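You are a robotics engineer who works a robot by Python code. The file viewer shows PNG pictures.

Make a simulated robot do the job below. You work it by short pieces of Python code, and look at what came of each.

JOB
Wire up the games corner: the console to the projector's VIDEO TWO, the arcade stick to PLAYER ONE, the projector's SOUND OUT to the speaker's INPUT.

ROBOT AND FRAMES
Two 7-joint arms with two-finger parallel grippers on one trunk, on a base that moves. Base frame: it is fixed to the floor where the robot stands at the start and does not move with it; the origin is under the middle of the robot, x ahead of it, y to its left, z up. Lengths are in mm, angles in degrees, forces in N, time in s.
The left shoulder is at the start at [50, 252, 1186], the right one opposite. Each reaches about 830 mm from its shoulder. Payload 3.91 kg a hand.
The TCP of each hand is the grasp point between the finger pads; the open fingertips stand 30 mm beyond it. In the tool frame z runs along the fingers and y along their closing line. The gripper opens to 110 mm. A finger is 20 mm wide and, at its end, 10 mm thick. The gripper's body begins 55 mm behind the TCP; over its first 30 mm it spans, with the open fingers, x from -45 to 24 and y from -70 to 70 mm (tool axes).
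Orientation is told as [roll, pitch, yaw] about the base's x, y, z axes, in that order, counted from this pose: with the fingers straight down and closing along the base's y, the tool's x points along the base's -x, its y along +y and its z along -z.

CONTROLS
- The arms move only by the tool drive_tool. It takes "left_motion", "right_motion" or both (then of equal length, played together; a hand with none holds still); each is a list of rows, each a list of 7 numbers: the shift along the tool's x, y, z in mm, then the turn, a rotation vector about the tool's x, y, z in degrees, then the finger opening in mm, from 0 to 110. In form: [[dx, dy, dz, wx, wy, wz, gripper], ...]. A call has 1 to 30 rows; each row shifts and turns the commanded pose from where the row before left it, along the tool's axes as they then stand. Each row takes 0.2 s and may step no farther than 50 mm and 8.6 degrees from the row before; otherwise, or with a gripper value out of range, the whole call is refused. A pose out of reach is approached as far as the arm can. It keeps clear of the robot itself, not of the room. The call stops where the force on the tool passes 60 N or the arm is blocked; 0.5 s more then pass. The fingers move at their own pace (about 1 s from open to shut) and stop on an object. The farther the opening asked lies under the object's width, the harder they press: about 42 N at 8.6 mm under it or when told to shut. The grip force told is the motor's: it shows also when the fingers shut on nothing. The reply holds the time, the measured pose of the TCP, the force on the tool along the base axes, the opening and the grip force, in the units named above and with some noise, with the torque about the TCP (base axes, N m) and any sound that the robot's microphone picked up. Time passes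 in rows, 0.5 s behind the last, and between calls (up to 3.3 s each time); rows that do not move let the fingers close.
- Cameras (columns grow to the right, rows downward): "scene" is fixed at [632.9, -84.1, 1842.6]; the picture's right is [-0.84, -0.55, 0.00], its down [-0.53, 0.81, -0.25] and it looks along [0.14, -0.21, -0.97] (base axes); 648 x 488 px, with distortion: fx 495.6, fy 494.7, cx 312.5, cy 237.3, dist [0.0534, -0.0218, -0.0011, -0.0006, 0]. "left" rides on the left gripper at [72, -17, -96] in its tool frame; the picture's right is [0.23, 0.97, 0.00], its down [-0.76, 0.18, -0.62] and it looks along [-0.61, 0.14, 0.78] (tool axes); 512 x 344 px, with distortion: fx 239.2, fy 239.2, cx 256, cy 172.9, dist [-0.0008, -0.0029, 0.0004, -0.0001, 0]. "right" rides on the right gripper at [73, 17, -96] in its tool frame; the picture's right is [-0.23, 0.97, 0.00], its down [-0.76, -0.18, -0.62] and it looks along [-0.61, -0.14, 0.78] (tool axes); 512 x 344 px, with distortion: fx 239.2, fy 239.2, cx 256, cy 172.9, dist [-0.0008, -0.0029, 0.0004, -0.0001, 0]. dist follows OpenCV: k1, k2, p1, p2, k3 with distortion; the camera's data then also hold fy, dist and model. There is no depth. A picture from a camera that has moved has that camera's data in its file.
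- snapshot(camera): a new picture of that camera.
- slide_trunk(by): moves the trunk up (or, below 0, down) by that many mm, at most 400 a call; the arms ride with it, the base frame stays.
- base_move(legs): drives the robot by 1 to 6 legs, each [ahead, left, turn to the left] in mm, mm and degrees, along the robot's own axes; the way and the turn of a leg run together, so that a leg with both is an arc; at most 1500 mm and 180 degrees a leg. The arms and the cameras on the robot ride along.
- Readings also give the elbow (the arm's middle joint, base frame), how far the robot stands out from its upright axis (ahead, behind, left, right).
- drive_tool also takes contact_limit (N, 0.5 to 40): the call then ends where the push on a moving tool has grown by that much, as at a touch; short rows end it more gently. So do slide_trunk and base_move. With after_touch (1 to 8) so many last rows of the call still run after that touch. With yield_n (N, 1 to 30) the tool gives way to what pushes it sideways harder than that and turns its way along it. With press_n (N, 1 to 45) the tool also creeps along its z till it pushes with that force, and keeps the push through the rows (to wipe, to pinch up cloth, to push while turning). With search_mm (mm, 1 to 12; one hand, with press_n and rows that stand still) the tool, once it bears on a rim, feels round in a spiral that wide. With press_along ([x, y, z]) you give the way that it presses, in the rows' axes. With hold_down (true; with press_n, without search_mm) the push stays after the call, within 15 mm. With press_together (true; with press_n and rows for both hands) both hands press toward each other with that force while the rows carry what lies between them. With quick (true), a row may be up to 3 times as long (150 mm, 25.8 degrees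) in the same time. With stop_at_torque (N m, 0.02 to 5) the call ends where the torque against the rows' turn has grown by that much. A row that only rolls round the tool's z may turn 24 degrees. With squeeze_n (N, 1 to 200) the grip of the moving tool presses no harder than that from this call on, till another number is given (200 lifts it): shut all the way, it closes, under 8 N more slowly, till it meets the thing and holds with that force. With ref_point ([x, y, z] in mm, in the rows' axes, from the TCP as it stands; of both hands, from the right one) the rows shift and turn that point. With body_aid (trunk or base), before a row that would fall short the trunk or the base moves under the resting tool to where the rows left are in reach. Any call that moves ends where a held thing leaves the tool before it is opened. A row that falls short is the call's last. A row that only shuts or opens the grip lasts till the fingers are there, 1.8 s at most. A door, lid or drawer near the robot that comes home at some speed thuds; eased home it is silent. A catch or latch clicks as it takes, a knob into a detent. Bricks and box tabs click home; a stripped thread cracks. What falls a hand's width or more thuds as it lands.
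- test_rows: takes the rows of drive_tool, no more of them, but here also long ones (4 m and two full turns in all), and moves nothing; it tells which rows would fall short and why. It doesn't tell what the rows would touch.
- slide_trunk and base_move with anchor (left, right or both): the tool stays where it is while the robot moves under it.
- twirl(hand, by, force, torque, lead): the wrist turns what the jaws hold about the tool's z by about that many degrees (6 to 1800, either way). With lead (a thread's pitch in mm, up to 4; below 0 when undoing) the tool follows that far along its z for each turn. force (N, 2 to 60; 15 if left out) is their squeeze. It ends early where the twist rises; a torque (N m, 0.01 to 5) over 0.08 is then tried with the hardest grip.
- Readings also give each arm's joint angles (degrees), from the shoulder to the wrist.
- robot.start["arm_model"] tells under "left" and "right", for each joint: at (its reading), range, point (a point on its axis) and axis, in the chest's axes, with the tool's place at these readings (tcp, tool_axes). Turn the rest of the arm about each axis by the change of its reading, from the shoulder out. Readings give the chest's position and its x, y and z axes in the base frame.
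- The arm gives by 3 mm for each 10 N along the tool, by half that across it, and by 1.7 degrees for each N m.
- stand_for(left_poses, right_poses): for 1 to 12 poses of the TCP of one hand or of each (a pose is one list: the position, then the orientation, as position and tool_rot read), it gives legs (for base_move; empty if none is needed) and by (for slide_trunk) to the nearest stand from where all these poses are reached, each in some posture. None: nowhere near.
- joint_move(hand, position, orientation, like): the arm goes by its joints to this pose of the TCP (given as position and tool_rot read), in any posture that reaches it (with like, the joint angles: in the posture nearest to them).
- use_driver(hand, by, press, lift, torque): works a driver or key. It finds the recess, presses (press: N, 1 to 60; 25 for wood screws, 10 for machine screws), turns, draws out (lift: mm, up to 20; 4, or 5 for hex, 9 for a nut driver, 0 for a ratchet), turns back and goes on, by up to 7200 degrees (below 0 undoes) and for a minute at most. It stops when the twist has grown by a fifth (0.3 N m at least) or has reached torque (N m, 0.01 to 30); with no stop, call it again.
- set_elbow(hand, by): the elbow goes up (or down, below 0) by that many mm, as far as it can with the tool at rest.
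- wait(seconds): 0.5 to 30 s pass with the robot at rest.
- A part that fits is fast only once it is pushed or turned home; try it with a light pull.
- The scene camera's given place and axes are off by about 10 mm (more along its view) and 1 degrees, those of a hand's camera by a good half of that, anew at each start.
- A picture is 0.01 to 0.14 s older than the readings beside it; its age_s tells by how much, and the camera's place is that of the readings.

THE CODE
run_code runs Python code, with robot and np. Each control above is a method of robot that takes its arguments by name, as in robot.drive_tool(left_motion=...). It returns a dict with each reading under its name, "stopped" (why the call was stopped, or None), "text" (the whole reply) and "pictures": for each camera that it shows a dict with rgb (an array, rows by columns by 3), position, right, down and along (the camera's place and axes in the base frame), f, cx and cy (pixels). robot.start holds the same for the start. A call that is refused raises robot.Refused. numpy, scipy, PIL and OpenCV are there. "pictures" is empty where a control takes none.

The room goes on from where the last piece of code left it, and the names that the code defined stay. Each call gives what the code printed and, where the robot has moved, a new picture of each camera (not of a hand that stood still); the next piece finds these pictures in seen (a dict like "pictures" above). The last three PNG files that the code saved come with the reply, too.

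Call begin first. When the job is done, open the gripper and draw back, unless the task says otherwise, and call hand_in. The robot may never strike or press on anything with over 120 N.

Request:
begin()

```text
The code runs in /workdir/runs/start0.
t: 0.0
left_position: [582.0, 111.8, 885.3]
left_tool_rot: [-0.1, 0.0, -0.1]
left_contact_force: [-0.3, -0.6, -0.1]
left_torque: [0.02, -0.01, -0.01]
left_finger_gap: 109.7
left_gripper_force: 0.0
left_joint angles: [67.2, -6.4, -16.6, 68.8, 8.2, -114.3, 19.6]
left_elbow: [304.9, 207.6, 976.1]
right_position: [402.1, -581.0, 960.0]
right_tool_rot: [0.0, 0.0, 0.0]
right_contact_force: [-0.5, 0.2, -0.3]
right_torque: [0.0, -0.01, 0.02]
right_finger_gap: 110.0
right_gripper_force: 0.0
right_joint angles: [39.5, 82.1, -16.6, 93.3, 82.6, -92.0, 5.5]
right_elbow: [89.9, -579.6, 1144.0]
trunk travel left (down, up): [-445.0, 70.0]
robot x, y, heading: [-1.9, 1.9, 0.1]
stands out: [631.0, 280.0, 313.0, 653.0]
chest position: [31.5, 0.4, 1193.8]
chest axes: [[0.9308, 0.0, -0.3655], [0.0, 1.0, 0.0], [0.3655, 0.0, 0.9308]]
at 0 s; pictures: scene, right, left
```

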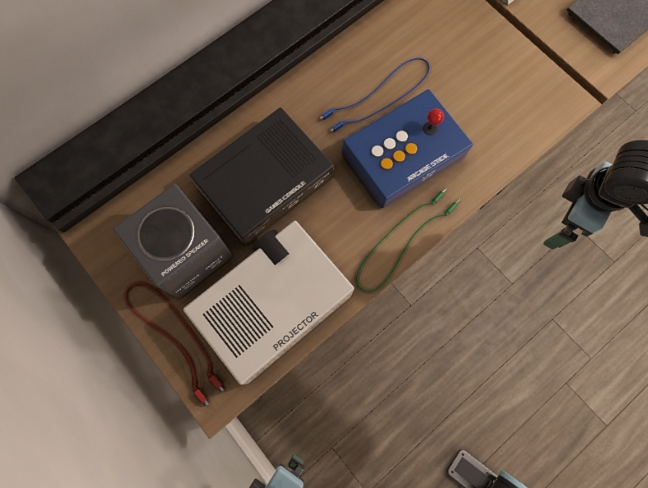

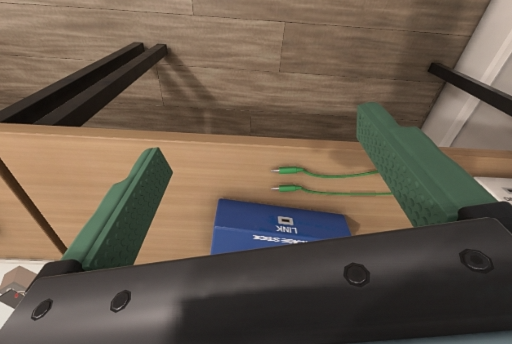

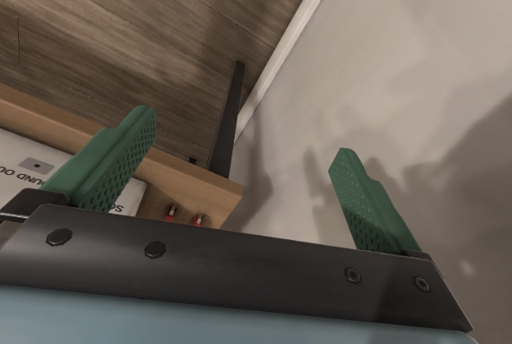

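```python
import cv2, numpy as np, json
from PIL import Image
st=robot.start
print(st.keys())
for k,p in st['pictures'].items():
    print(k,{a:(b if a!='rgb' else b.shape) for a,b in p.items()})
print(st['arm_model'])
print(st['text'])
def up(img,name,s=3,box=None):
    if box is not None:
        img=img[box[1]:box[3],box[0]:box[2]]
    Image.fromarray(cv2.resize(img,None,fx=s,fy=s,interpolation=cv2.INTER_CUBIC)).save(name)
sc=st['pictures']['scene']['rgb']
up(sc,'a.png',4,(90,180,380,440))
up(sc,'b.png',4,(260,30,500,310))
```

```text
dict_keys(['stopped', 'text', 't', 'left_position', 'left_tool_rot', 'left_contact_force', 'left_torque', 'left_finger_gap', 'left_gripper_force', 'left_joint angles', 'left_elbow', 'right_position', 'right_tool_rot', 'right_contact_force', 'right_torque', 'right_finger_gap', 'right_gripper_force', 'right_joint angles', 'right_elbow', 'trunk travel left (down, up)', 'robot x, y, heading', 'stands out', 'chest position', 'chest axes', 'pictures', 'arm_model'])
scene {'position': array([ 632.9,  -84.1, 1842.6]), 'right': array([-0.8384, -0.5451,  0.    ]), 'down': array([-0.5273,  0.811 , -0.2535]), 'along': array([ 0.1382, -0.2125, -0.9673]), 'f': 495.6, 'cx': 312.5, 'cy': 237.3, 'fy': 494.7, 'dist': array([ 0.0534, -0.0218, -0.0011, -0.0006,  0.    ]), 'model': 'radial', 'age_s': 0.096, 'rgb': (488, 648, 3)}
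right {'position': array([ 329.5, -563.8, 1056.6]), 'right': array([ 2.269e-01,  9.739e-01, -3.000e-04]), 'down': array([ 0.7623, -0.1775,  0.6224]), 'along': array([ 0.6061, -0.1416, -0.7827]), 'f': 239.2, 'cx': 256.0, 'cy': 172.9, 'fy': 239.2, 'dist': array([-0.0008, -0.0029,  0.0004, -0.0001,  0.    ]), 'model': 'radial', 'age_s': 0.046, 'rgb': (344, 512, 3)}
left {'position': array([510.6,  93.1, 982.7]), 'right': array([-2.279e-01,  9.737e-01, -8.000e-04]), 'down': array([0.7625, 0.179 , 0.6217]), 'along': array([ 0.6055,  0.1411, -0.7833]), 'f': 239.2, 'cx': 256.0, 'cy': 172.9, 'fy': 239.2, 'dist': array([-0.0008, -0.0029,  0.0004, -0.0001,  0.    ]), 'model': 'radial', 'age_s': 0.054, 'rgb': (344, 512, 3)}
{'left': {'at': [67.21, -6.43, -16.63, 68.83, 8.23, -114.3, 19.6], 'range': [[-66.0, 170.0], [-23.0, 147.0], [-147.0, 147.0], [2.0, 144.0], [-164.0, 164.0], [-115.0, 115.0], [-172.0, 172.0]], 'point': [[20.0, 182.0, 0.0], [20.0, 252.0, 0.0], [111.5, 240.8, -38.4], [335.1, 206.2, -101.2], [420.9, 176.1, -53.2], [556.6, 112.2, 92.2], [576.6, 112.2, 41.0]], 'axis': [[0.0, -1.0, 0.0], [0.3873, 0.0, 0.9219], [-0.9161, 0.112, 0.3849], [-0.2098, -0.9521, -0.2224], [-0.6494, 0.3057, -0.6963], [-0.3122, -0.9421, -0.1224], [-0.3648, -0.0001, 0.9311]], 'slides': [False, False, False, False, False, False, False], 'tcp': [625.9, 112.3, -84.7], 'tool_axes': [[-0.9311, -0.0001, -0.3648], [-0.0001, 1.0, 0.0001], [0.3648, 0.0001, -0.9311]]}, 'right': {'at': [39.46, 82.14, -16.64, 93.31, 82.62, -91.96, 5.53], 'range': [[-66.0, 170.0], [-23.0, 147.0], [-147.0, 147.0], [2.0, 144.0], [-164.0, 164.0], [-115.0, 115.0], [-172.0, 172.0]], 'point': [[20.0, -182.0, 0.0], [20.0, -252.0, 0.0], [28.7, -350.9, -10.5], [76.5, -580.5, -23.5], [170.5, -600.6, 12.9], [361.4, -580.5, 95.5], [381.5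, -580.5, 44.3]], 'axis': [[0.0, -1.0, 0.0], [-0.7721, 0.0, -0.6355], [0.0869, -0.9906, -0.1056], [-0.3821, -0.1311, 0.9148], [0.9135, 0.0962, 0.3954], [0.0896, -0.9954, 0.0353], [0.3655, -0.0001, -0.9308]], 'slides': [False, False, False, False, False, False, False], 'tcp': [430.8, -580.5, -81.3], 'tool_axes': [[-0.9308, 0.0, -0.3655], [0.0001, 1.0, 0.0], [0.3655, -0.0001, -0.9308]]}}
t: 0.0
left_position: [582.0, 111.8, 885.3]
left_tool_rot: [-0.1, 0.0, -0.1]
left_contact_force: [-0.3, -0.6, -0.1]
left_torque: [0.02, -0.01, -0.01]
left_finger_gap: 109.7
left_gripper_force: 0.0
left_joint angles: [67.2, -6.4, -16.6, 68.8, 8.2, -114.3, 19.6]
left_elbow: [304.9, 207.6, 976.1]
right_position: [402.1, -581.0, 960.0]
right_tool_rot: [0.0, 0.0, 0.0]
right_contact_force: [-0.5, 0.2, -0.3]
right_torque: [0.0, -0.01, 0.02]
right_finger_gap: 110.0
right_gripper_force: 0.0
right_joint angles: [39.5, 82.1, -16.6, 93.3, 82.6, -92.0, 5.5]
right_elbow: [89.9, -579.6, 1144.0]
trunk travel left (down, up): [-445.0, 70.0]
robot x, y, heading: [-1.9, 1.9, 0.1]
stands out: [631.0, 280.0, 313.0, 653.0]
chest position: [31.5, 0.4, 1193.8]
chest axes: [[0.9308, 0.0, -0.3655], [0.0, 1.0, 0.0], [0.3655, 0.0, 0.9308]]
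at 0 s; pictures: a.png, b.png
```

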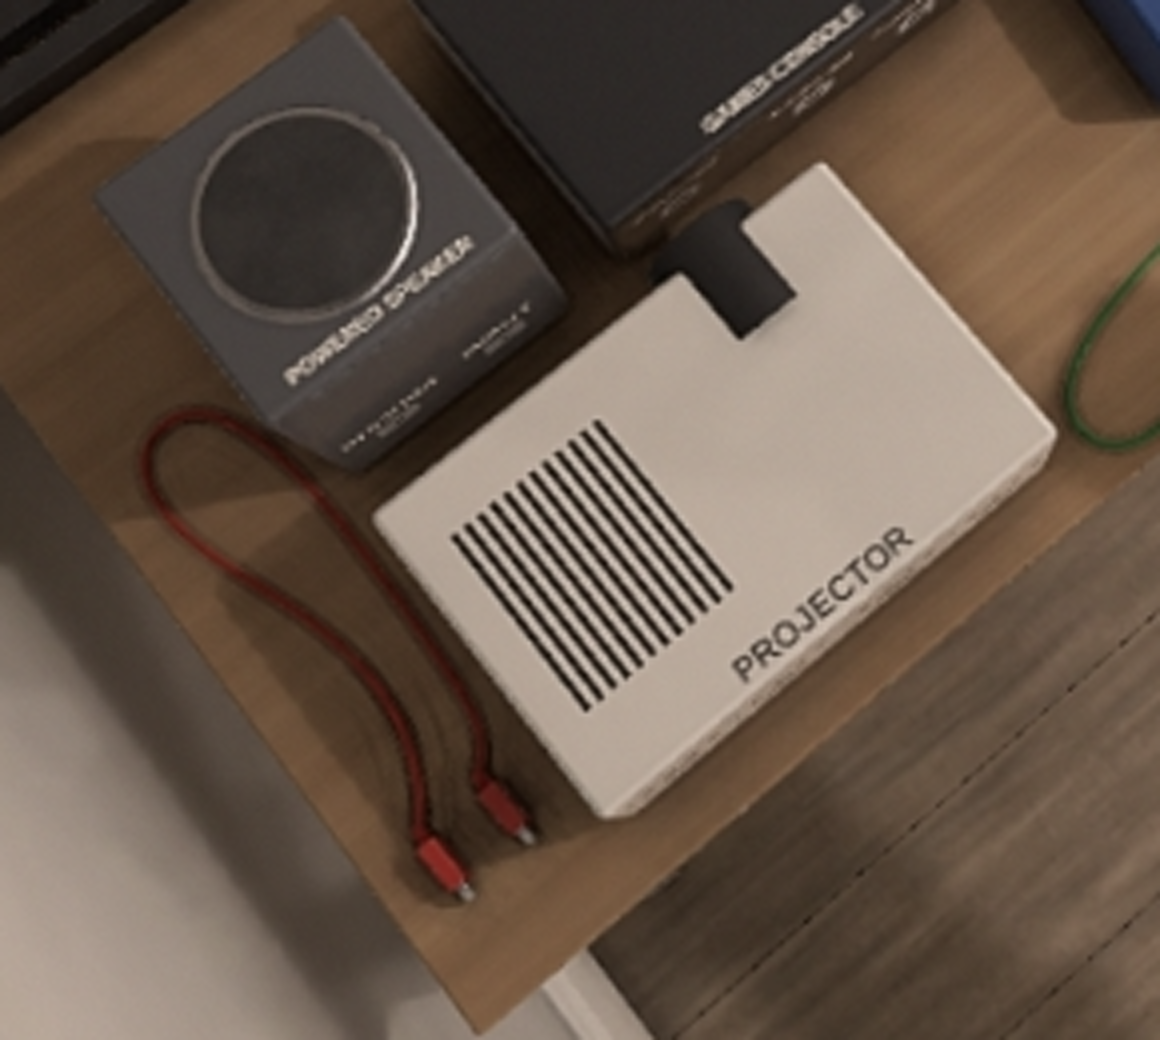

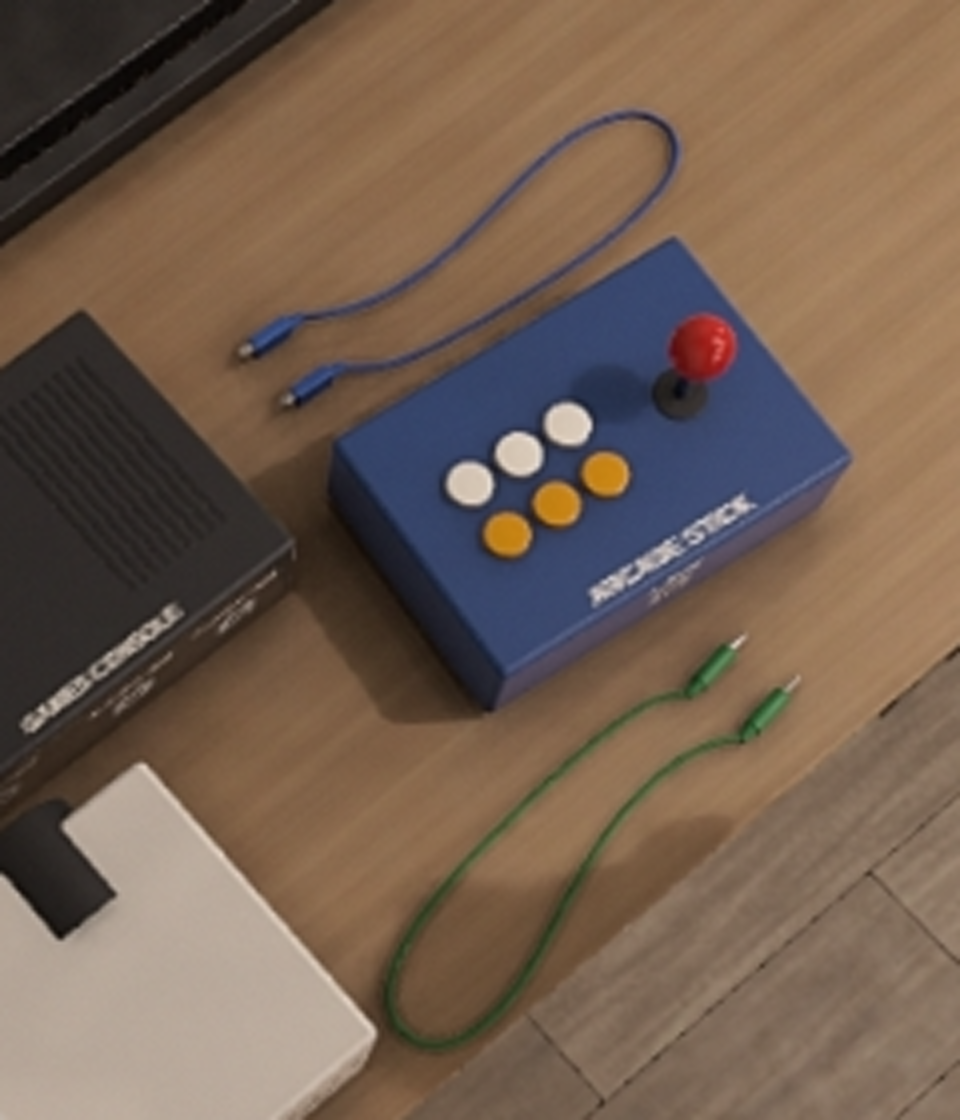

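```python
from scipy.spatial.transform import Rotation as Rot
np.set_printoptions(precision=2,suppress=True,linewidth=160)
def Kof(p): return np.array([[p['f'],0,p['cx']],[0,p.get('fy',p['f']),p['cy']],[0,0,1.]])
def Rc(p):
    M=np.array([p['right'],p['down'],p['along']]).T
    U,S,Vt=np.linalg.svd(M); return U@Vt
def ray(p,u,v):
    x=cv2.undistortPoints(np.array([[[u,v]]],float),Kof(p),np.array(p['dist'],float))[0,0]
    d=Rc(p)@np.array([x[0],x[1],1.]); return np.array(p['position'],float),d/np.linalg.norm(d)
def onz(p,u,v,z):
    o,d=ray(p,u,v); return o+d*(z-o[2])/d[2]
def onplane(p,u,v,P,n):
    o,d=ray(p,u,v); return o+d*((np.array(P)-o)@n)/(d@n)
def proj(p,X):
    X=np.atleast_2d(X).astype(float)
    c=(X-p['position'])@Rc(p)
    return cv2.projectPoints(c,np.zeros(3),np.zeros(3),Kof(p),np.array(p['dist'],float))[0][:,0].squeeze()
def tri(obs):
    A=np.zeros((3,3));b=np.zeros(3)
    rs=[ray(*o) for o in obs]
    for o,d in rs:
        M=np.eye(3)-np.outer(d,d);A+=M;b+=M@o
    X=np.linalg.solve(A,b)
    return X,[round(float(np.linalg.norm(np.cross(X-o,d))),1) for o,d in rs]
P0=st['pictures'];S0=P0['scene']
print(tri([(S0,260+745/4,30+637/4),(P0['right'],272,188)]))
print(tri([(S0,260+798/4,30+678/4),(P0['right'],272,170)]))
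print(tri([(S0,90+478/4,180+1035/4),(P0['left'],243,197)]))
print(tri([(S0,90+468/4,180+897/4),(P0['left'],200,214)]))
print(tri([(S0,260+850/4,30+458/4),(P0['right'],212,226)]))
up(P0['right']['rgb'][::-1,::-1],'a.png',3)
up(P0['left']['rgb'][::-1,::-1],'b.png',3)
```

```text
(array([ 593.16, -593.21,  759.19]), [6.2, 6.2])
(array([ 555.63, -586.69,  759.92]), [5.6, 5.6])
(array([731.36, 136.34, 756.55]), [9.9, 9.9])
(array([772.44,  84.65, 762.52]), [10.4, 10.4])
(array([ 596.73, -689.91,  818.73]), [5.9, 5.9])
at 0 s; pictures: a.png, b.png
```

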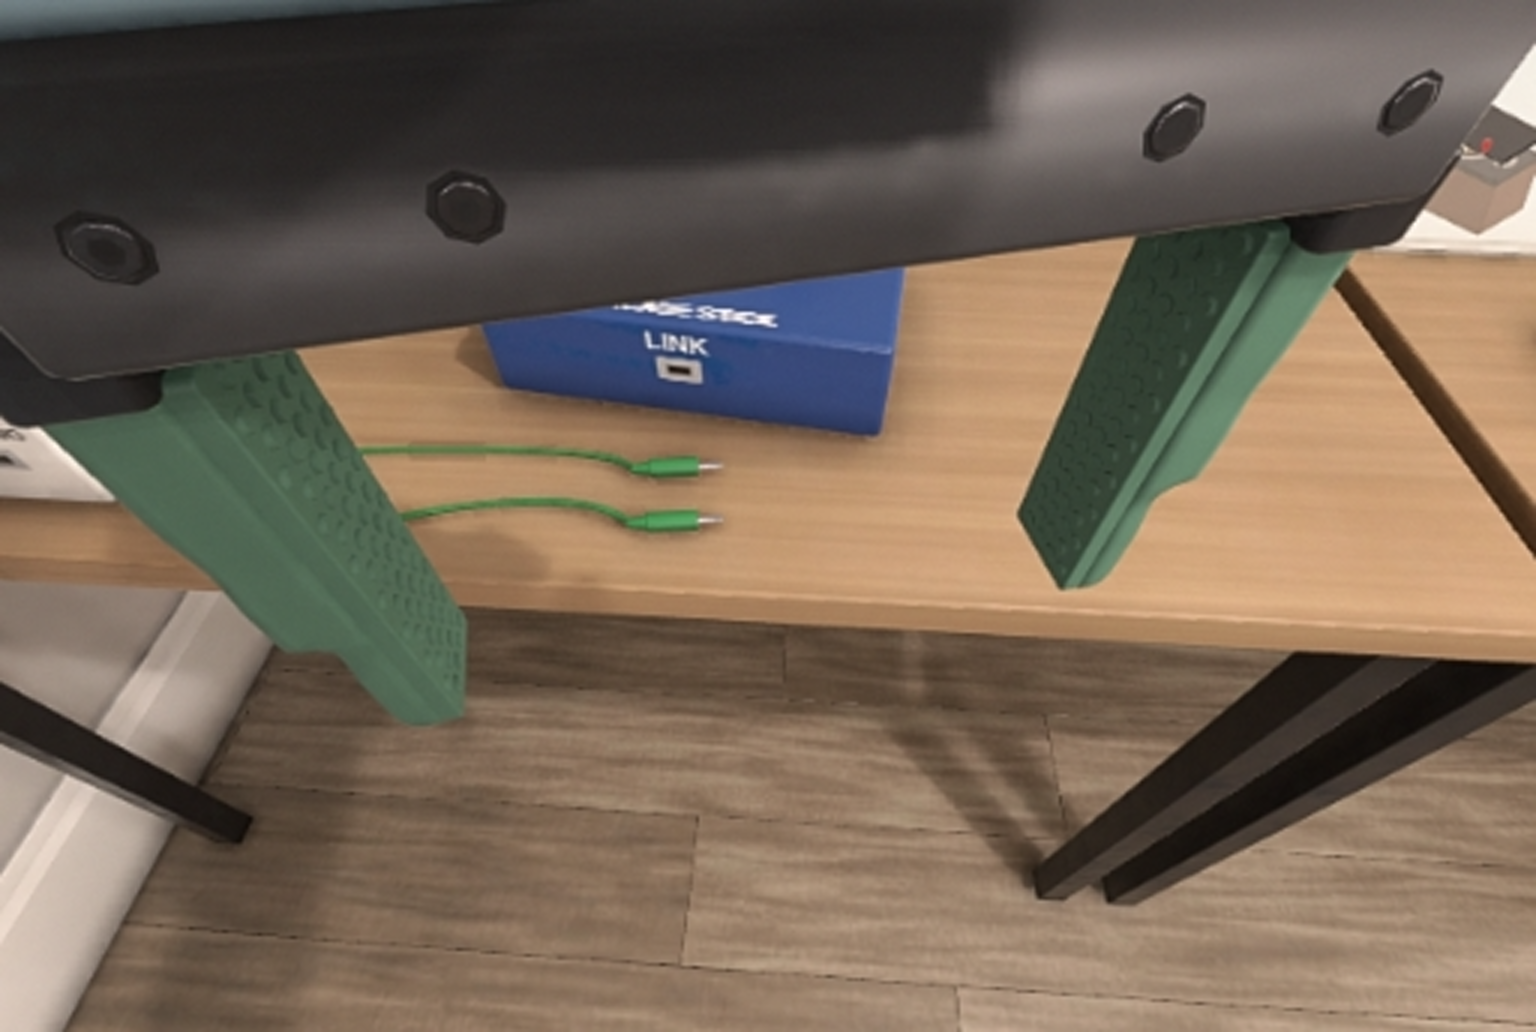

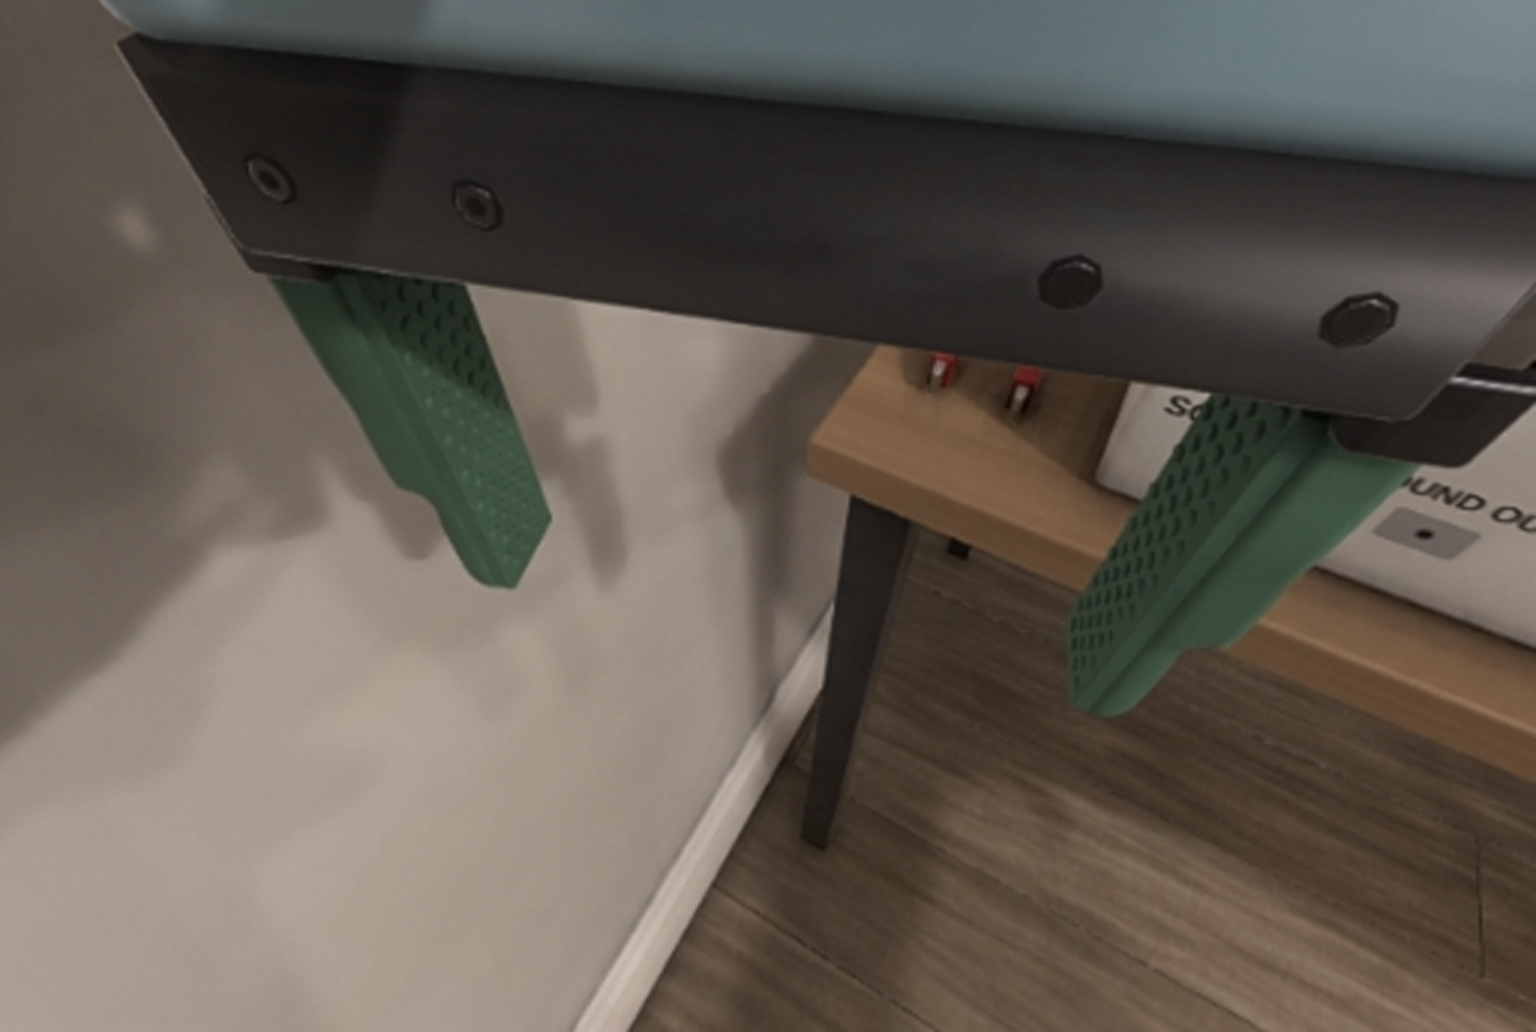

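```python
def topmap(p,z,xr,yr,s=1.2,name='map.png',grid=100):
    xs=np.arange(xr[1],xr[0],-1/s); ys=np.arange(yr[1],yr[0],-1/s)
    X,Y=np.meshgrid(xs,ys,indexing='ij')
    uv=proj(p,np.stack([X.ravel(),Y.ravel(),np.full(X.size,z)],1)).reshape(X.shape+(2,)).astype(np.float32)
    im=cv2.remap(p['rgb'],uv[...,0],uv[...,1],cv2.INTER_CUBIC)
    for x in range(int(np.ceil(xr[0]/grid))*grid,xr[1],grid):
        r=int((xr[1]-x)*s); cv2.line(im,(0,r),(im.shape[1],r),(0,255,255),1); cv2.putText(im,str(x),(2,r-2),0,0.45,(255,255,0),1)
    for y in range(int(np.ceil(yr[0]/grid))*grid,yr[1],grid):
        c=int((yr[1]-y)*s); cv2.line(im,(c,0),(c,im.shape[0]),(0,255,255),1); cv2.putText(im,str(y),(c+2,12),0,0.45,(255,255,0),1)
    Image.fromarray(im).save(name)
topmap(S0,752,(300,1400),(-1100,400),s=1.0)
for n,(u,v) in dict(tblFL=(209.5,438.5),tblFR=(603,103),tblBL=(62,234)).items(): print(n,onz(S0,u,v,752))
for n,(u,v),z in [('pFL',(242,383),830),('pFR',(354,289),830),('pBR',(295.5,220.5),830),('pBL',(183.5,309),830)]: print(n,onz(S0,u,v,z))
```

```text
tblFL [732.96 146.97 752.  ]
tblFR [ 385.17 -984.    752.  ]
tblBL [1265.19  -22.69  752.  ]
pFL [732.27  15.43 830.  ]
pFR [ 646.09 -260.8   830.  ]
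pBR [ 828.13 -317.89  830.  ]
pBL [914.57 -37.91 830.  ]
at 0 s; pictures: map.png
```

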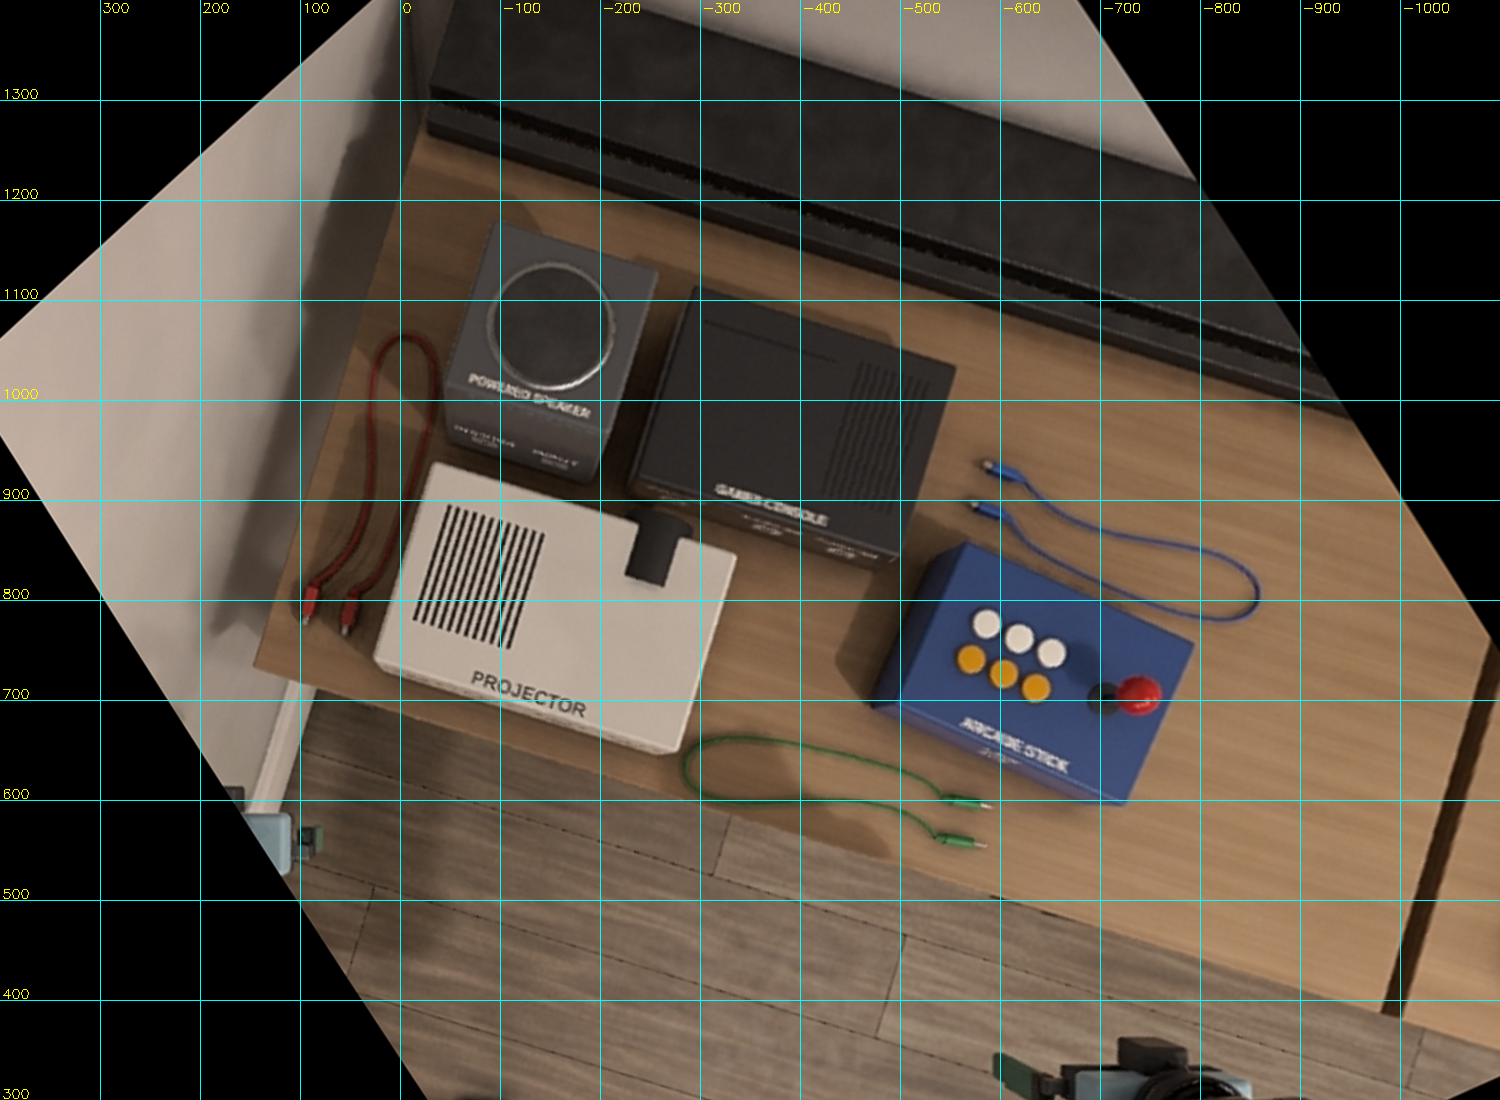

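```python
R0=np.diag([-1.,1,-1])
def Rtool(rpy): return Rot.from_euler('xyz',rpy,degrees=True).as_matrix()@R0
def rpy_of(R): return Rot.from_matrix(R@R0).as_euler('xyz',degrees=True)
last=st
def upd(r):
    global last
    if 'left_position' in r or 'right_position' in r:
        last={**last,**r}
    return r
def pose(h): return np.array(last[h+'_position'],float),Rtool(last[h+'_tool_rot'])
TH=-17.1
TA=np.array([np.cos(np.radians(TH)),np.sin(np.radians(TH)),0]);TB=np.array([-TA[1],TA[0],0]);TZ=np.array([0,0,1.])
TO=np.array([733,147,0.])
def W(a,b,z): return TO+a*TA+b*TB+z*TZ
def T(X): X=np.array(X,float)-TO; return np.array([X@TA,X@TB,X@TZ]).T
grip={'left':110,'right':110}
def mkrows(p0,Ra,p1,Rb,g,step=40,astep=7.5,nmin=1):
    rv=Rot.from_matrix(Ra.T@Rb).as_rotvec()
    n=int(max(nmin,np.ceil(np.linalg.norm(p1-p0)/step),np.ceil(np.degrees(np.linalg.norm(rv))/astep)))
    rows=[];R=Ra.copy();dR=Rot.from_rotvec(rv/n).as_matrix()
    for i in range(n):
        rows.append([float(x) for x in list(R.T@((p1-p0)/n))+list(np.degrees(rv/n))+[g]]);R=R@dR
    return rows
def show(r,h=None):
    for k in (['left','right'] if h is None else [h]):
        if k+'_position' in r:
            print(k,'P',r[k+'_position'],'T',T(r[k+'_position']).round(1),'rot',r[k+'_tool_rot'],'F',r[k+'_contact_force'],'M',r[k+'_torque'],'gap',r[k+'_finger_gap'],r[k+'_gripper_force'],'q',r[k+'_joint angles'])
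    if r.get('stopped'): print('STOPPED:',r['stopped'])
    for l in r['text'].split('\n'):
        if not l.startswith(('left_','right_','t:','trunk travel','robot x','stands out','chest')): print('  >',l)
def drive(h,rows,quiet=False,**kw):
    r=upd(robot.drive_tool(**{h+'_motion':rows},**kw))
    grip[h]=rows[-1][6]
    if not quiet or r.get('stopped'): show(r,h)
    return r
def goto(h,p,R=None,g=None,step=40,astep=7.5,nmin=1,quiet=False,hold=0,**kw):
    p0,Ra=pose(h)
    if R is None: R=Ra
    R=np.array(R,float)
    if R.shape==(3,): R=Rtool(R)
    if g is None: g=grip[h]
    rows=mkrows(p0,Ra,np.array(p,float),R,g,step,astep,nmin)+[[0,0,0,0,0,0,g]]*hold
    for i in range(0,len(rows),30):
        r=drive(h,rows[i:i+30],quiet=quiet or i+30<len(rows),**kw)
        if r.get('stopped'): break
    return r
def test(h,p,R):
    p0,Ra=pose(h);R=np.array(R,float)
    if R.shape==(3,): R=Rtool(R)
    rows=mkrows(p0,Ra,np.array(p,float),R,grip[h],60,10)
    r=robot.test_rows(**{h+'_motion':rows}); print(r['text']); return r
def snap(c): 
    r=robot.snapshot(camera=c); upd(r); return r['pictures'][c]
r=upd(robot.base_move(legs=[[0,-80,0],[0,0,-17.1]]));print(r['text'])
```

```text
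t: 2.5
left_position: [590.1, -143.8, 886.7]
left_tool_rot: [0.0, 0.2, -17.1]
left_contact_force: [-0.4, -0.5, -0.8]
left_torque: [0.03, 0.02, 0.0]
left_finger_gap: 109.7
left_gripper_force: 0.2
left_joint angles: [67.2, -6.4, -16.6, 68.8, 8.2, -114.3, 19.6]
left_elbow: [355.7, 26.5, 978.5]
right_position: [213.8, -754.0, 961.1]
right_tool_rot: [-0.1, 0.0, -17.1]
right_contact_force: [-0.1, -0.4, 0.7]
right_torque: [0.01, 0.03, 0.01]
right_finger_gap: 110.0
right_gripper_force: 0.0
right_joint angles: [39.4, 82.1, -16.6, 93.3, 82.6, -91.9, 5.5]
right_elbow: [-82.4, -659.0, 1142.6]
trunk travel left (down, up): [-445.0, 70.0]
robot x, y, heading: [-0.3, -84.2, -17.2]
stands out: [631.0, 280.0, 313.0, 652.0]
chest position: [29.3, -88.8, 1193.0]
chest axes: [[0.8895, -0.2743, -0.3656], [0.2946, 0.9556, -0.0002], [0.3494, -0.1075, 0.9308]]
at 2 s; pictures: scene, right, left
```

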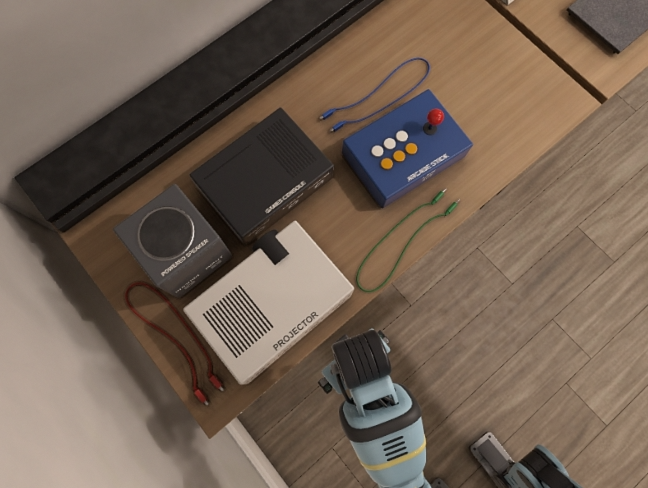

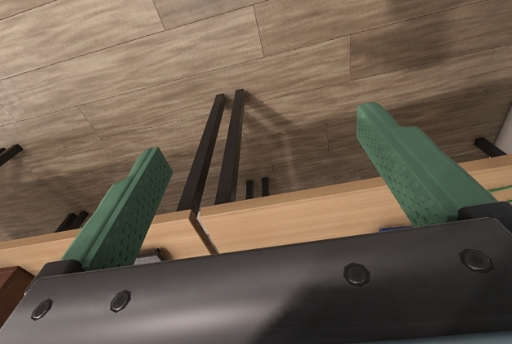

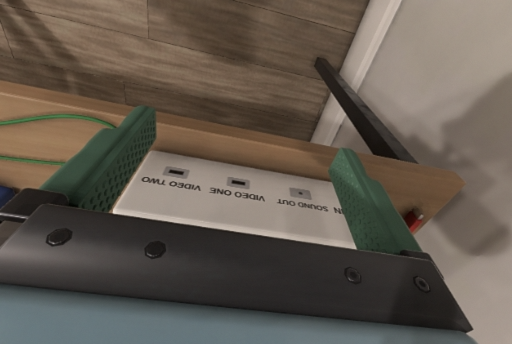

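```python
def view(p,name,s=3,box=None,flip=True):
    im=p['rgb']
    if box is not None: im=im[box[1]:box[3],box[0]:box[2]]
    if flip: im=im[::-1,::-1]
    up(np.ascontiguousarray(im),name,s)
VL=[]
VL.append(seen['left'])
view(seen['left'],'a.png',5,(100,130,420,260))
r=goto('left',W(-60,-280,1000),[0,-15,TH]);VL.append(r['pictures']['left'])
r=goto('left',W(120,-260,1000),[0,-15,TH]);VL.append(r['pictures']['left'])
view(VL[1],'b.png');view(VL[2],'c.png')
```

```text
left P [593.8, -103.8, 999.0] T [ -59.3 -280.6  999. ] rot [-0.1, -15.3, -16.9] F [0.3, -0.6, 0.2] M [0.0, -0.01, 0.01] gap 109.7 0.0 q [76.0, 16.0, -36.8, 93.0, 37.3, -114.7, 40.6]
  > left joints allow a turn about the tool's z of: [230.0, -130.0]
Traceback (most recent call last):
  File "code5", line 10, in <module>
    r=goto('left',W(-60,-280,1000),[0,-15,TH]);VL.append(r['pictures']['left'])
                                                         ~~~~~~~~~~~~~^^^^^^^^
KeyError: 'left'
at 4 s; pictures: scene, left, a.png
```

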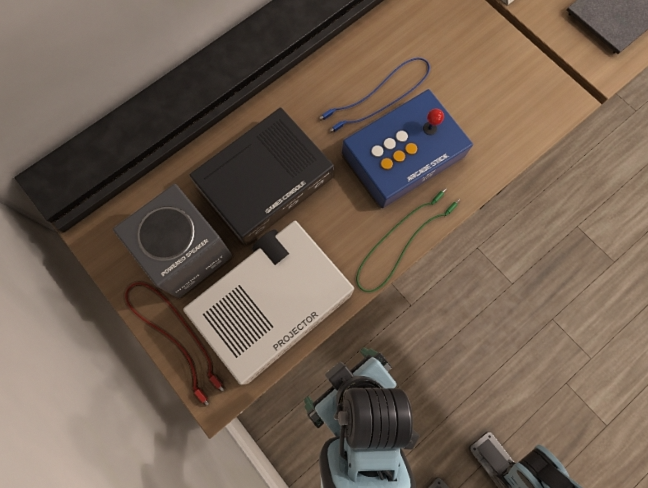

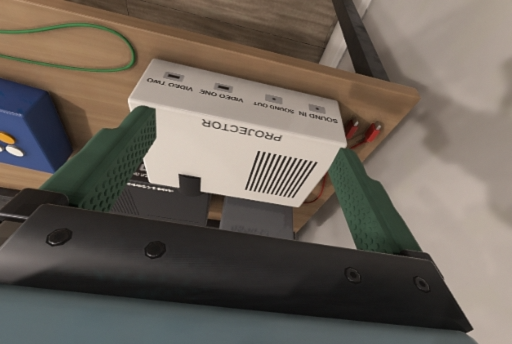

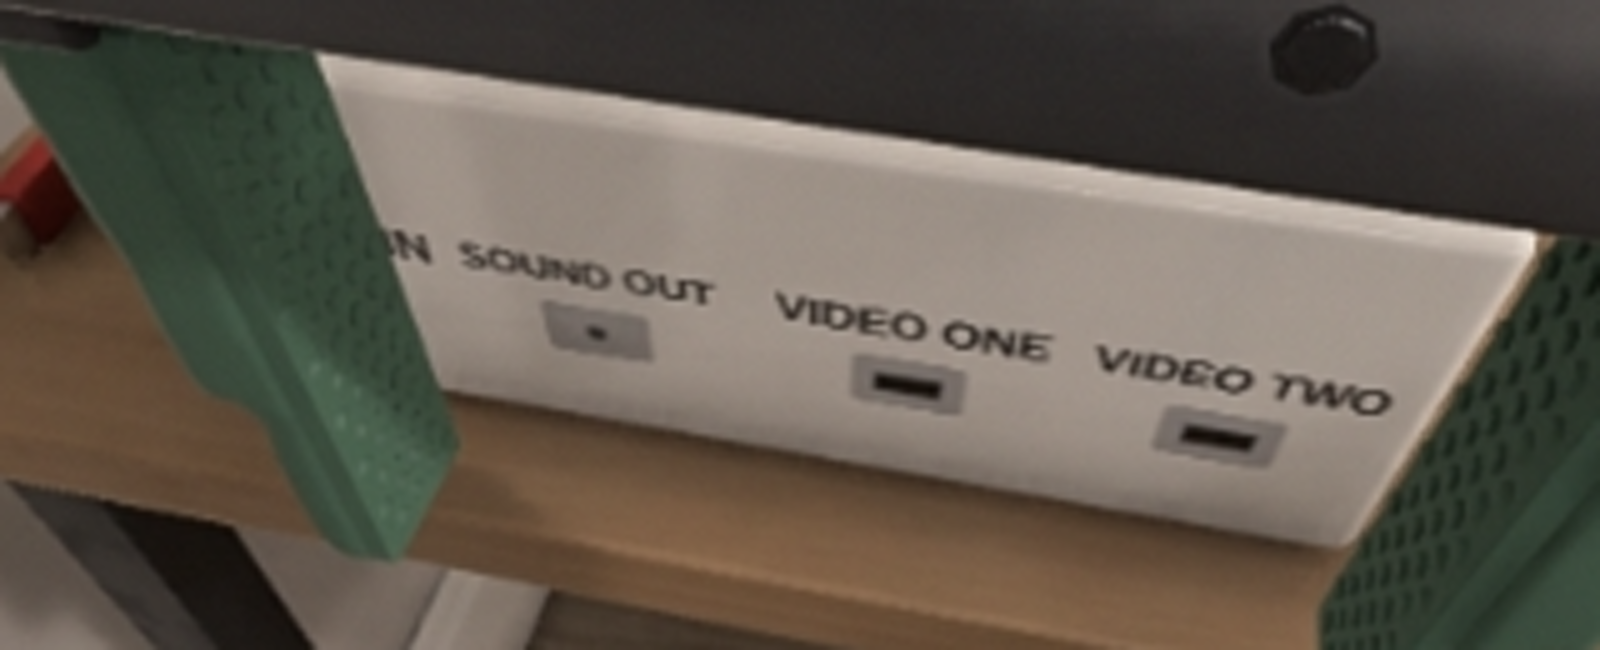

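```python
VL.append(seen['left'])
r=goto('left',W(140,-260,1010),[0,-15,TH]);VL.append(snap('left'))
view(VL[-1],'b.png')
r=goto('left',W(170,-440,980),[0,-20,TH]);VL.append(snap('left'))
view(VL[-1],'c.png')
```

```text
left P [751.9, -136.0, 1007.1] T [ 101.3 -264.9 1007.1] rot [0.0, -15.0, -17.5] F [0.0, 0.2, -0.2] M [-0.02, 0.03, -0.02] gap 109.7 0.0 q [107.8, -3.5, -45.2, 12.0, 42.0, -80.2, 11.8]
  > left hand out of reach, approached as far as the arm can: row 5 (row 5: the arm is stretched; short by 4.0 mm and 0.0 degrees)
  > left joints allow a turn about the tool's z of: [180.0, -160.0]
left P [751.3, -138.2, 1006.5] T [ 101.4 -267.2 1006.5] rot [0.1, -15.0, -17.5] F [0.2, 0.3, 0.3] M [-0.04, -0.02, 0.02] gap 109.7 0.0 q [106.7, -3.3, -41.6, 14.1, 38.0, -81.3, 12.4]
  > left hand out of reach, approached as far as the arm can: row 1 (row 1: the arm is stretched; short by 35.0 mm and 1.0 degrees)
  > left joints allow a turn about the tool's z of: [180.0, -160.0]
at 6 s; pictures: scene, left, b.png, c.png
```

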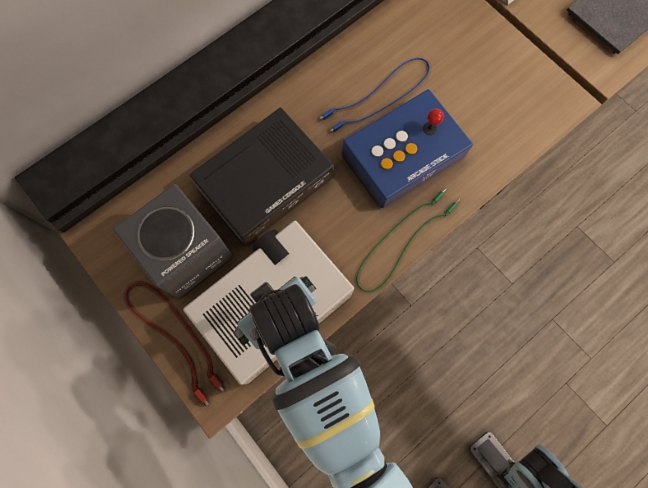

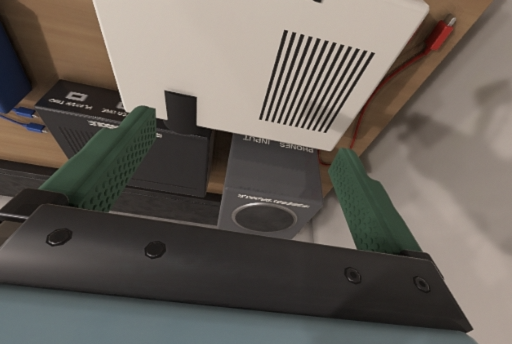

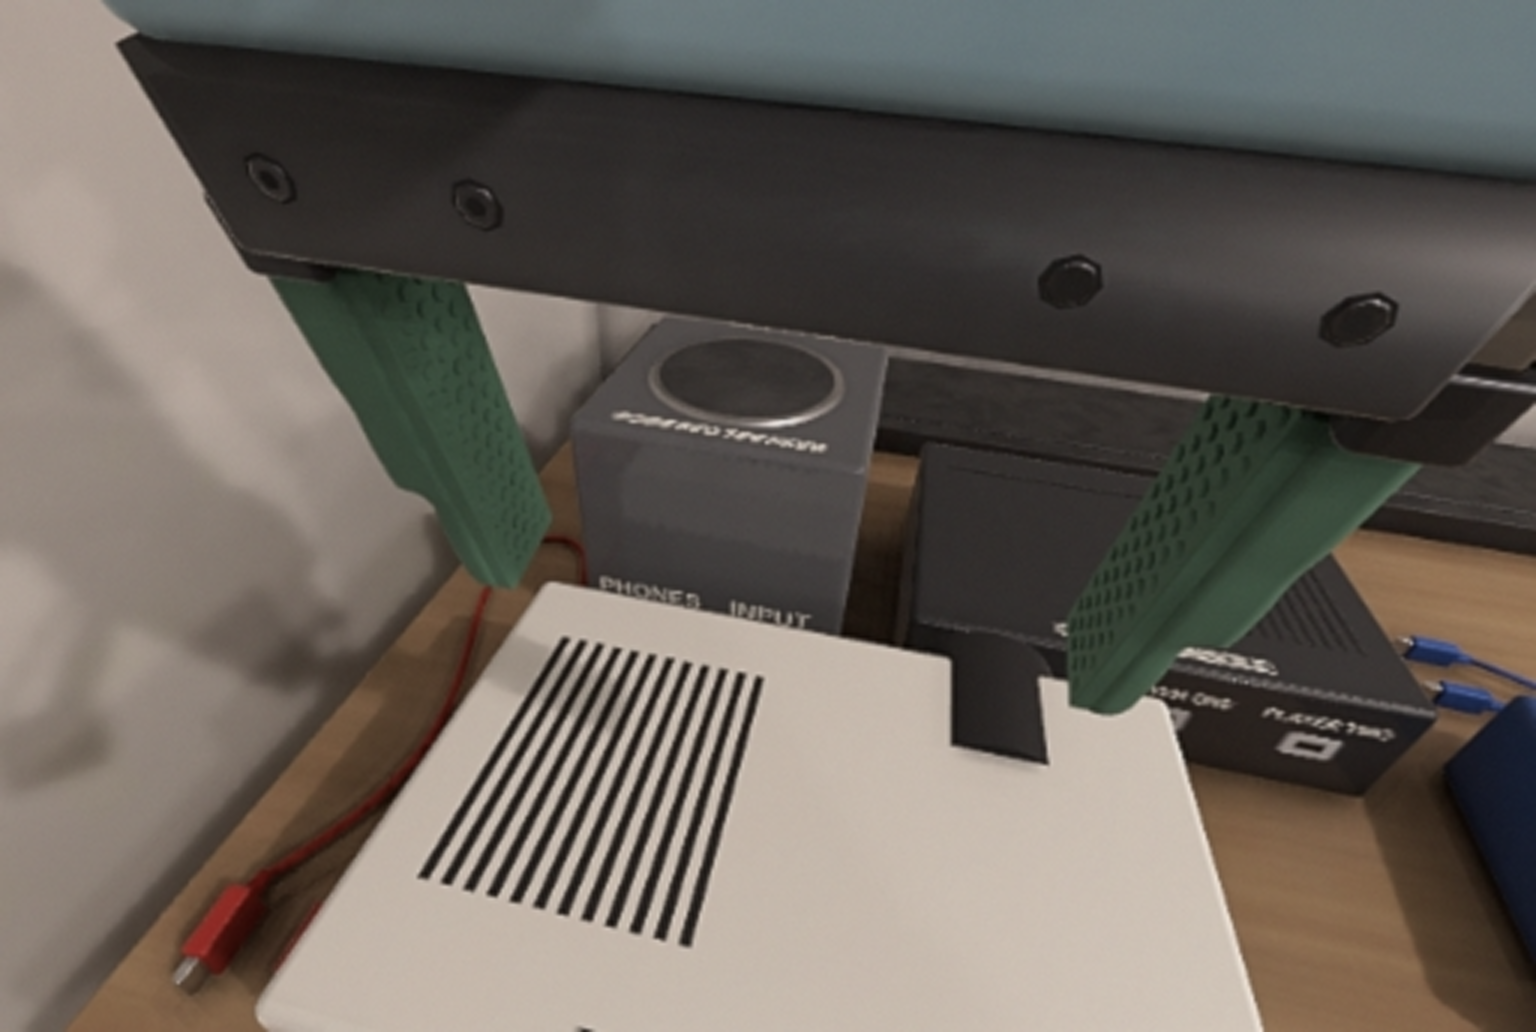

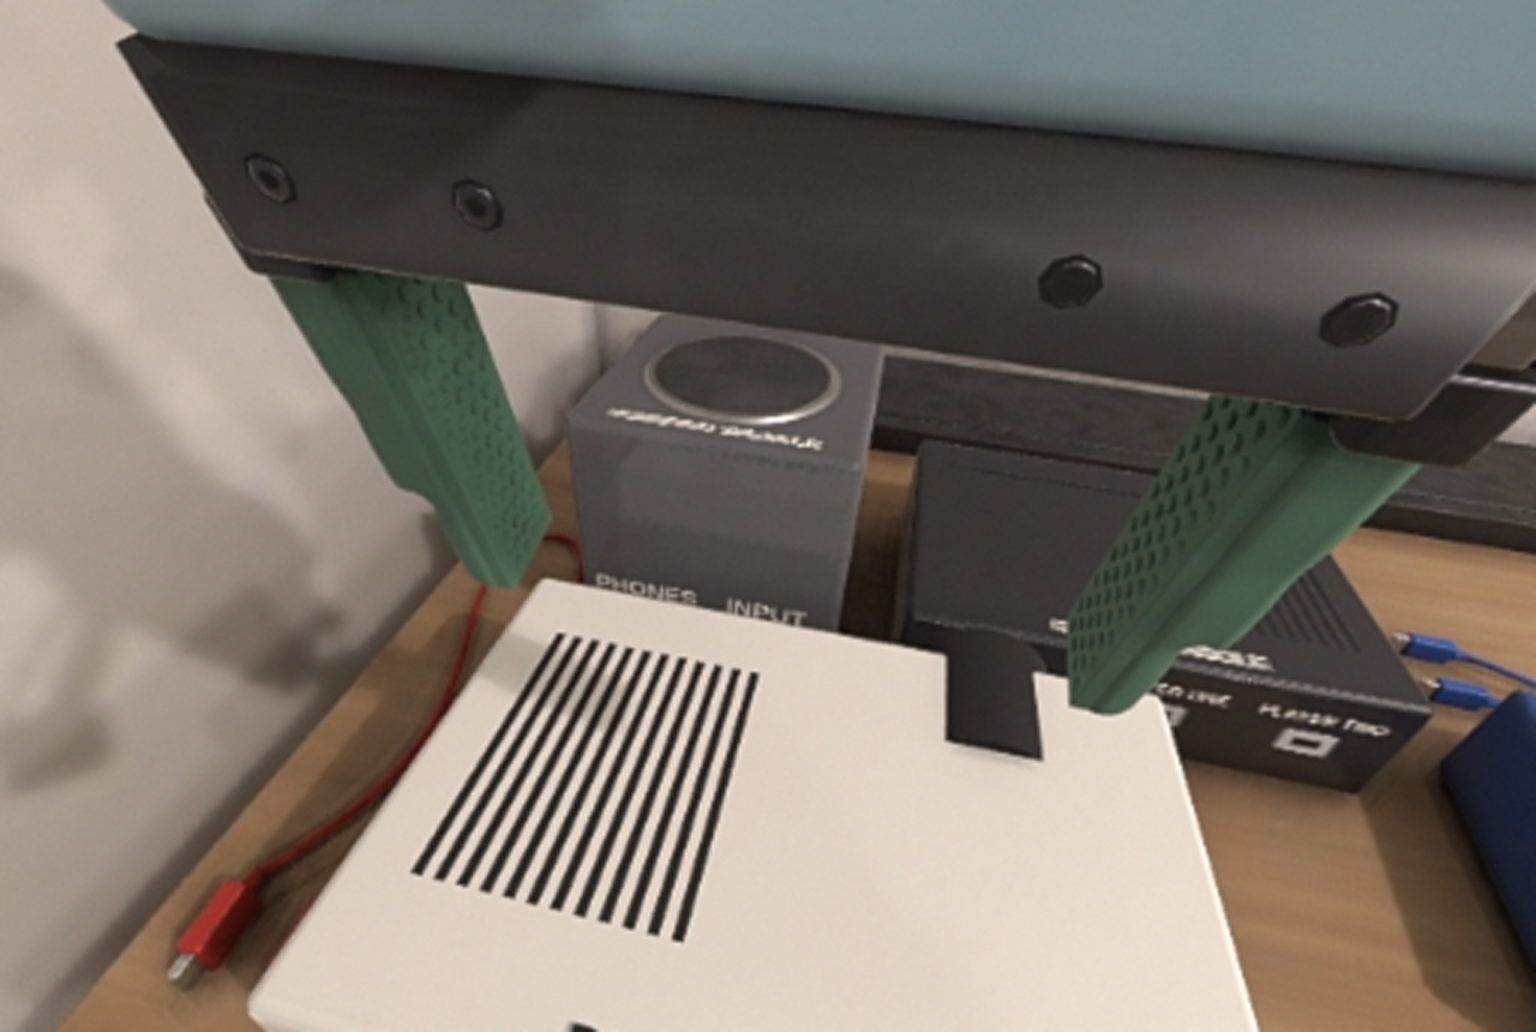

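```python
def F3(x,y,s=3): return (511-((x+.5)/s-.5),343-((y+.5)/s-.5))   # from flipped enlarged full picture
def C(x,y,s,box): return (box[0]+(x+.5)/s-.5,box[1]+(y+.5)/s-.5)
A=VL[2]
bx=(90,180,380,440);bx2=(260,30,500,310)
for n,a,s in [('spk top FL',(577,420),C(268,420,4,bx)),('spk top FR',(865,470),C(516,233,4,bx)),('spk top BR',(888,352),C(340,16,4,bx)),
 ('prj top BL',(543,583),C(376,515,4,bx)),('prj top BR',(1168,702),C(822,163,4,bx)),('prj top FL',(258,1008),C(607,812,4,bx)),
 ('con top FR',(1435,712),C(294,543,4,bx2)),('con bot FR',(1362,795),C(294,590,4,bx2)),('con top BL',(925,447),(190.5,174.5)),('red tip',(182,985),C(468,897,4,bx))]:
    X,e=tri([(A,*F3(*a)),(S0,*s)]);print(n,T(X),e)
print(T(onz(A,*F3(1362,795),750)))
```

```text
spk top FL [ 284.67 -130.    902.98] [10.4, 10.4]
spk top FR [ 275.91 -273.57  910.26] [7.2, 7.2]
spk top BR [ 424.86 -273.99  901.96] [6.7, 6.7]
prj top BL [ 230.08 -133.02  844.17] [8.5, 8.5]
prj top BR [ 219.18 -411.3   864.1 ] [1.1, 1.1]
prj top FL [  49.44 -127.21  822.39] [10.0, 10.0]
con top FR [ 274.76 -556.97  830.47] [3.7, 3.7]
con bot FR [ 271.3  -556.91  768.02] [4.1, 4.1]
con top BL [ 458.52 -312.56  821.12] [4.6, 4.6]
red tip [ 69.16 -31.72 723.38] [9.7, 9.7]
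[ 289.44 -569.44  750.  ]
at 6 s; pictures: none, as the robot has not moved
```

```python
p,R=pose('right')
r=goto('right',W(-300,-950,960),[0,-25,TH+100]);B=snap('right');view(B,'a.png',2)
print(r['text'])
```

```text
right P [164.8, -673.9, 959.6] T [-301.7 -951.7  959.6] rot [-0.1, -25.2, 83.1] F [-0.1, -1.2, 0.9] M [-0.03, 0.04, 0.02] gap 110.0 0.0 q [42.6, 100.6, -40.1, 99.5, 123.2, -75.1, -105.4]
  > right joints allow a turn about the tool's z of: [300.0, -70.0]
t: 9.0
left_position: [751.9, -140.1, 1006.1]
left_tool_rot: [0.1, -15.0, -17.5]
left_contact_force: [0.2, 0.6, 0.1]
left_torque: [0.01, 0.0, 0.0]
left_finger_gap: 109.7
left_gripper_force: 0.1
left_joint angles: [107.9, -3.5, -46.3, 12.6, 42.8, -80.4, 12.4]
left_elbow: [424.9, 7.2, 1183.3]
right_position: [164.8, -673.9, 959.6]
right_tool_rot: [-0.1, -25.2, 83.1]
right_contact_force: [-0.1, -1.2, 0.9]
right_torque: [-0.03, 0.04, 0.02]
right_finger_gap: 110.0
right_gripper_force: 0.0
right_joint angles: [42.6, 100.6, -40.1, 99.5, 123.2, -75.1, -105.4]
right_elbow: [-118.2, -650.8, 1233.9]
right joints allow a turn about the tool's z of: [300.0, -70.0]
trunk travel left (down, up): [-445.0, 70.0]
robot x, y, heading: [-0.4, -84.2, -17.3]
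stands out: [764.0, 280.0, 316.0, 677.0]
chest position: [28.7, -89.3, 1191.3]
chest axes: [[0.8883, -0.2743, -0.3683], [0.2951, 0.9555, 0.0], [0.3519, -0.1086, 0.9297]]
at 9 s; pictures: scene, right, a.png
```

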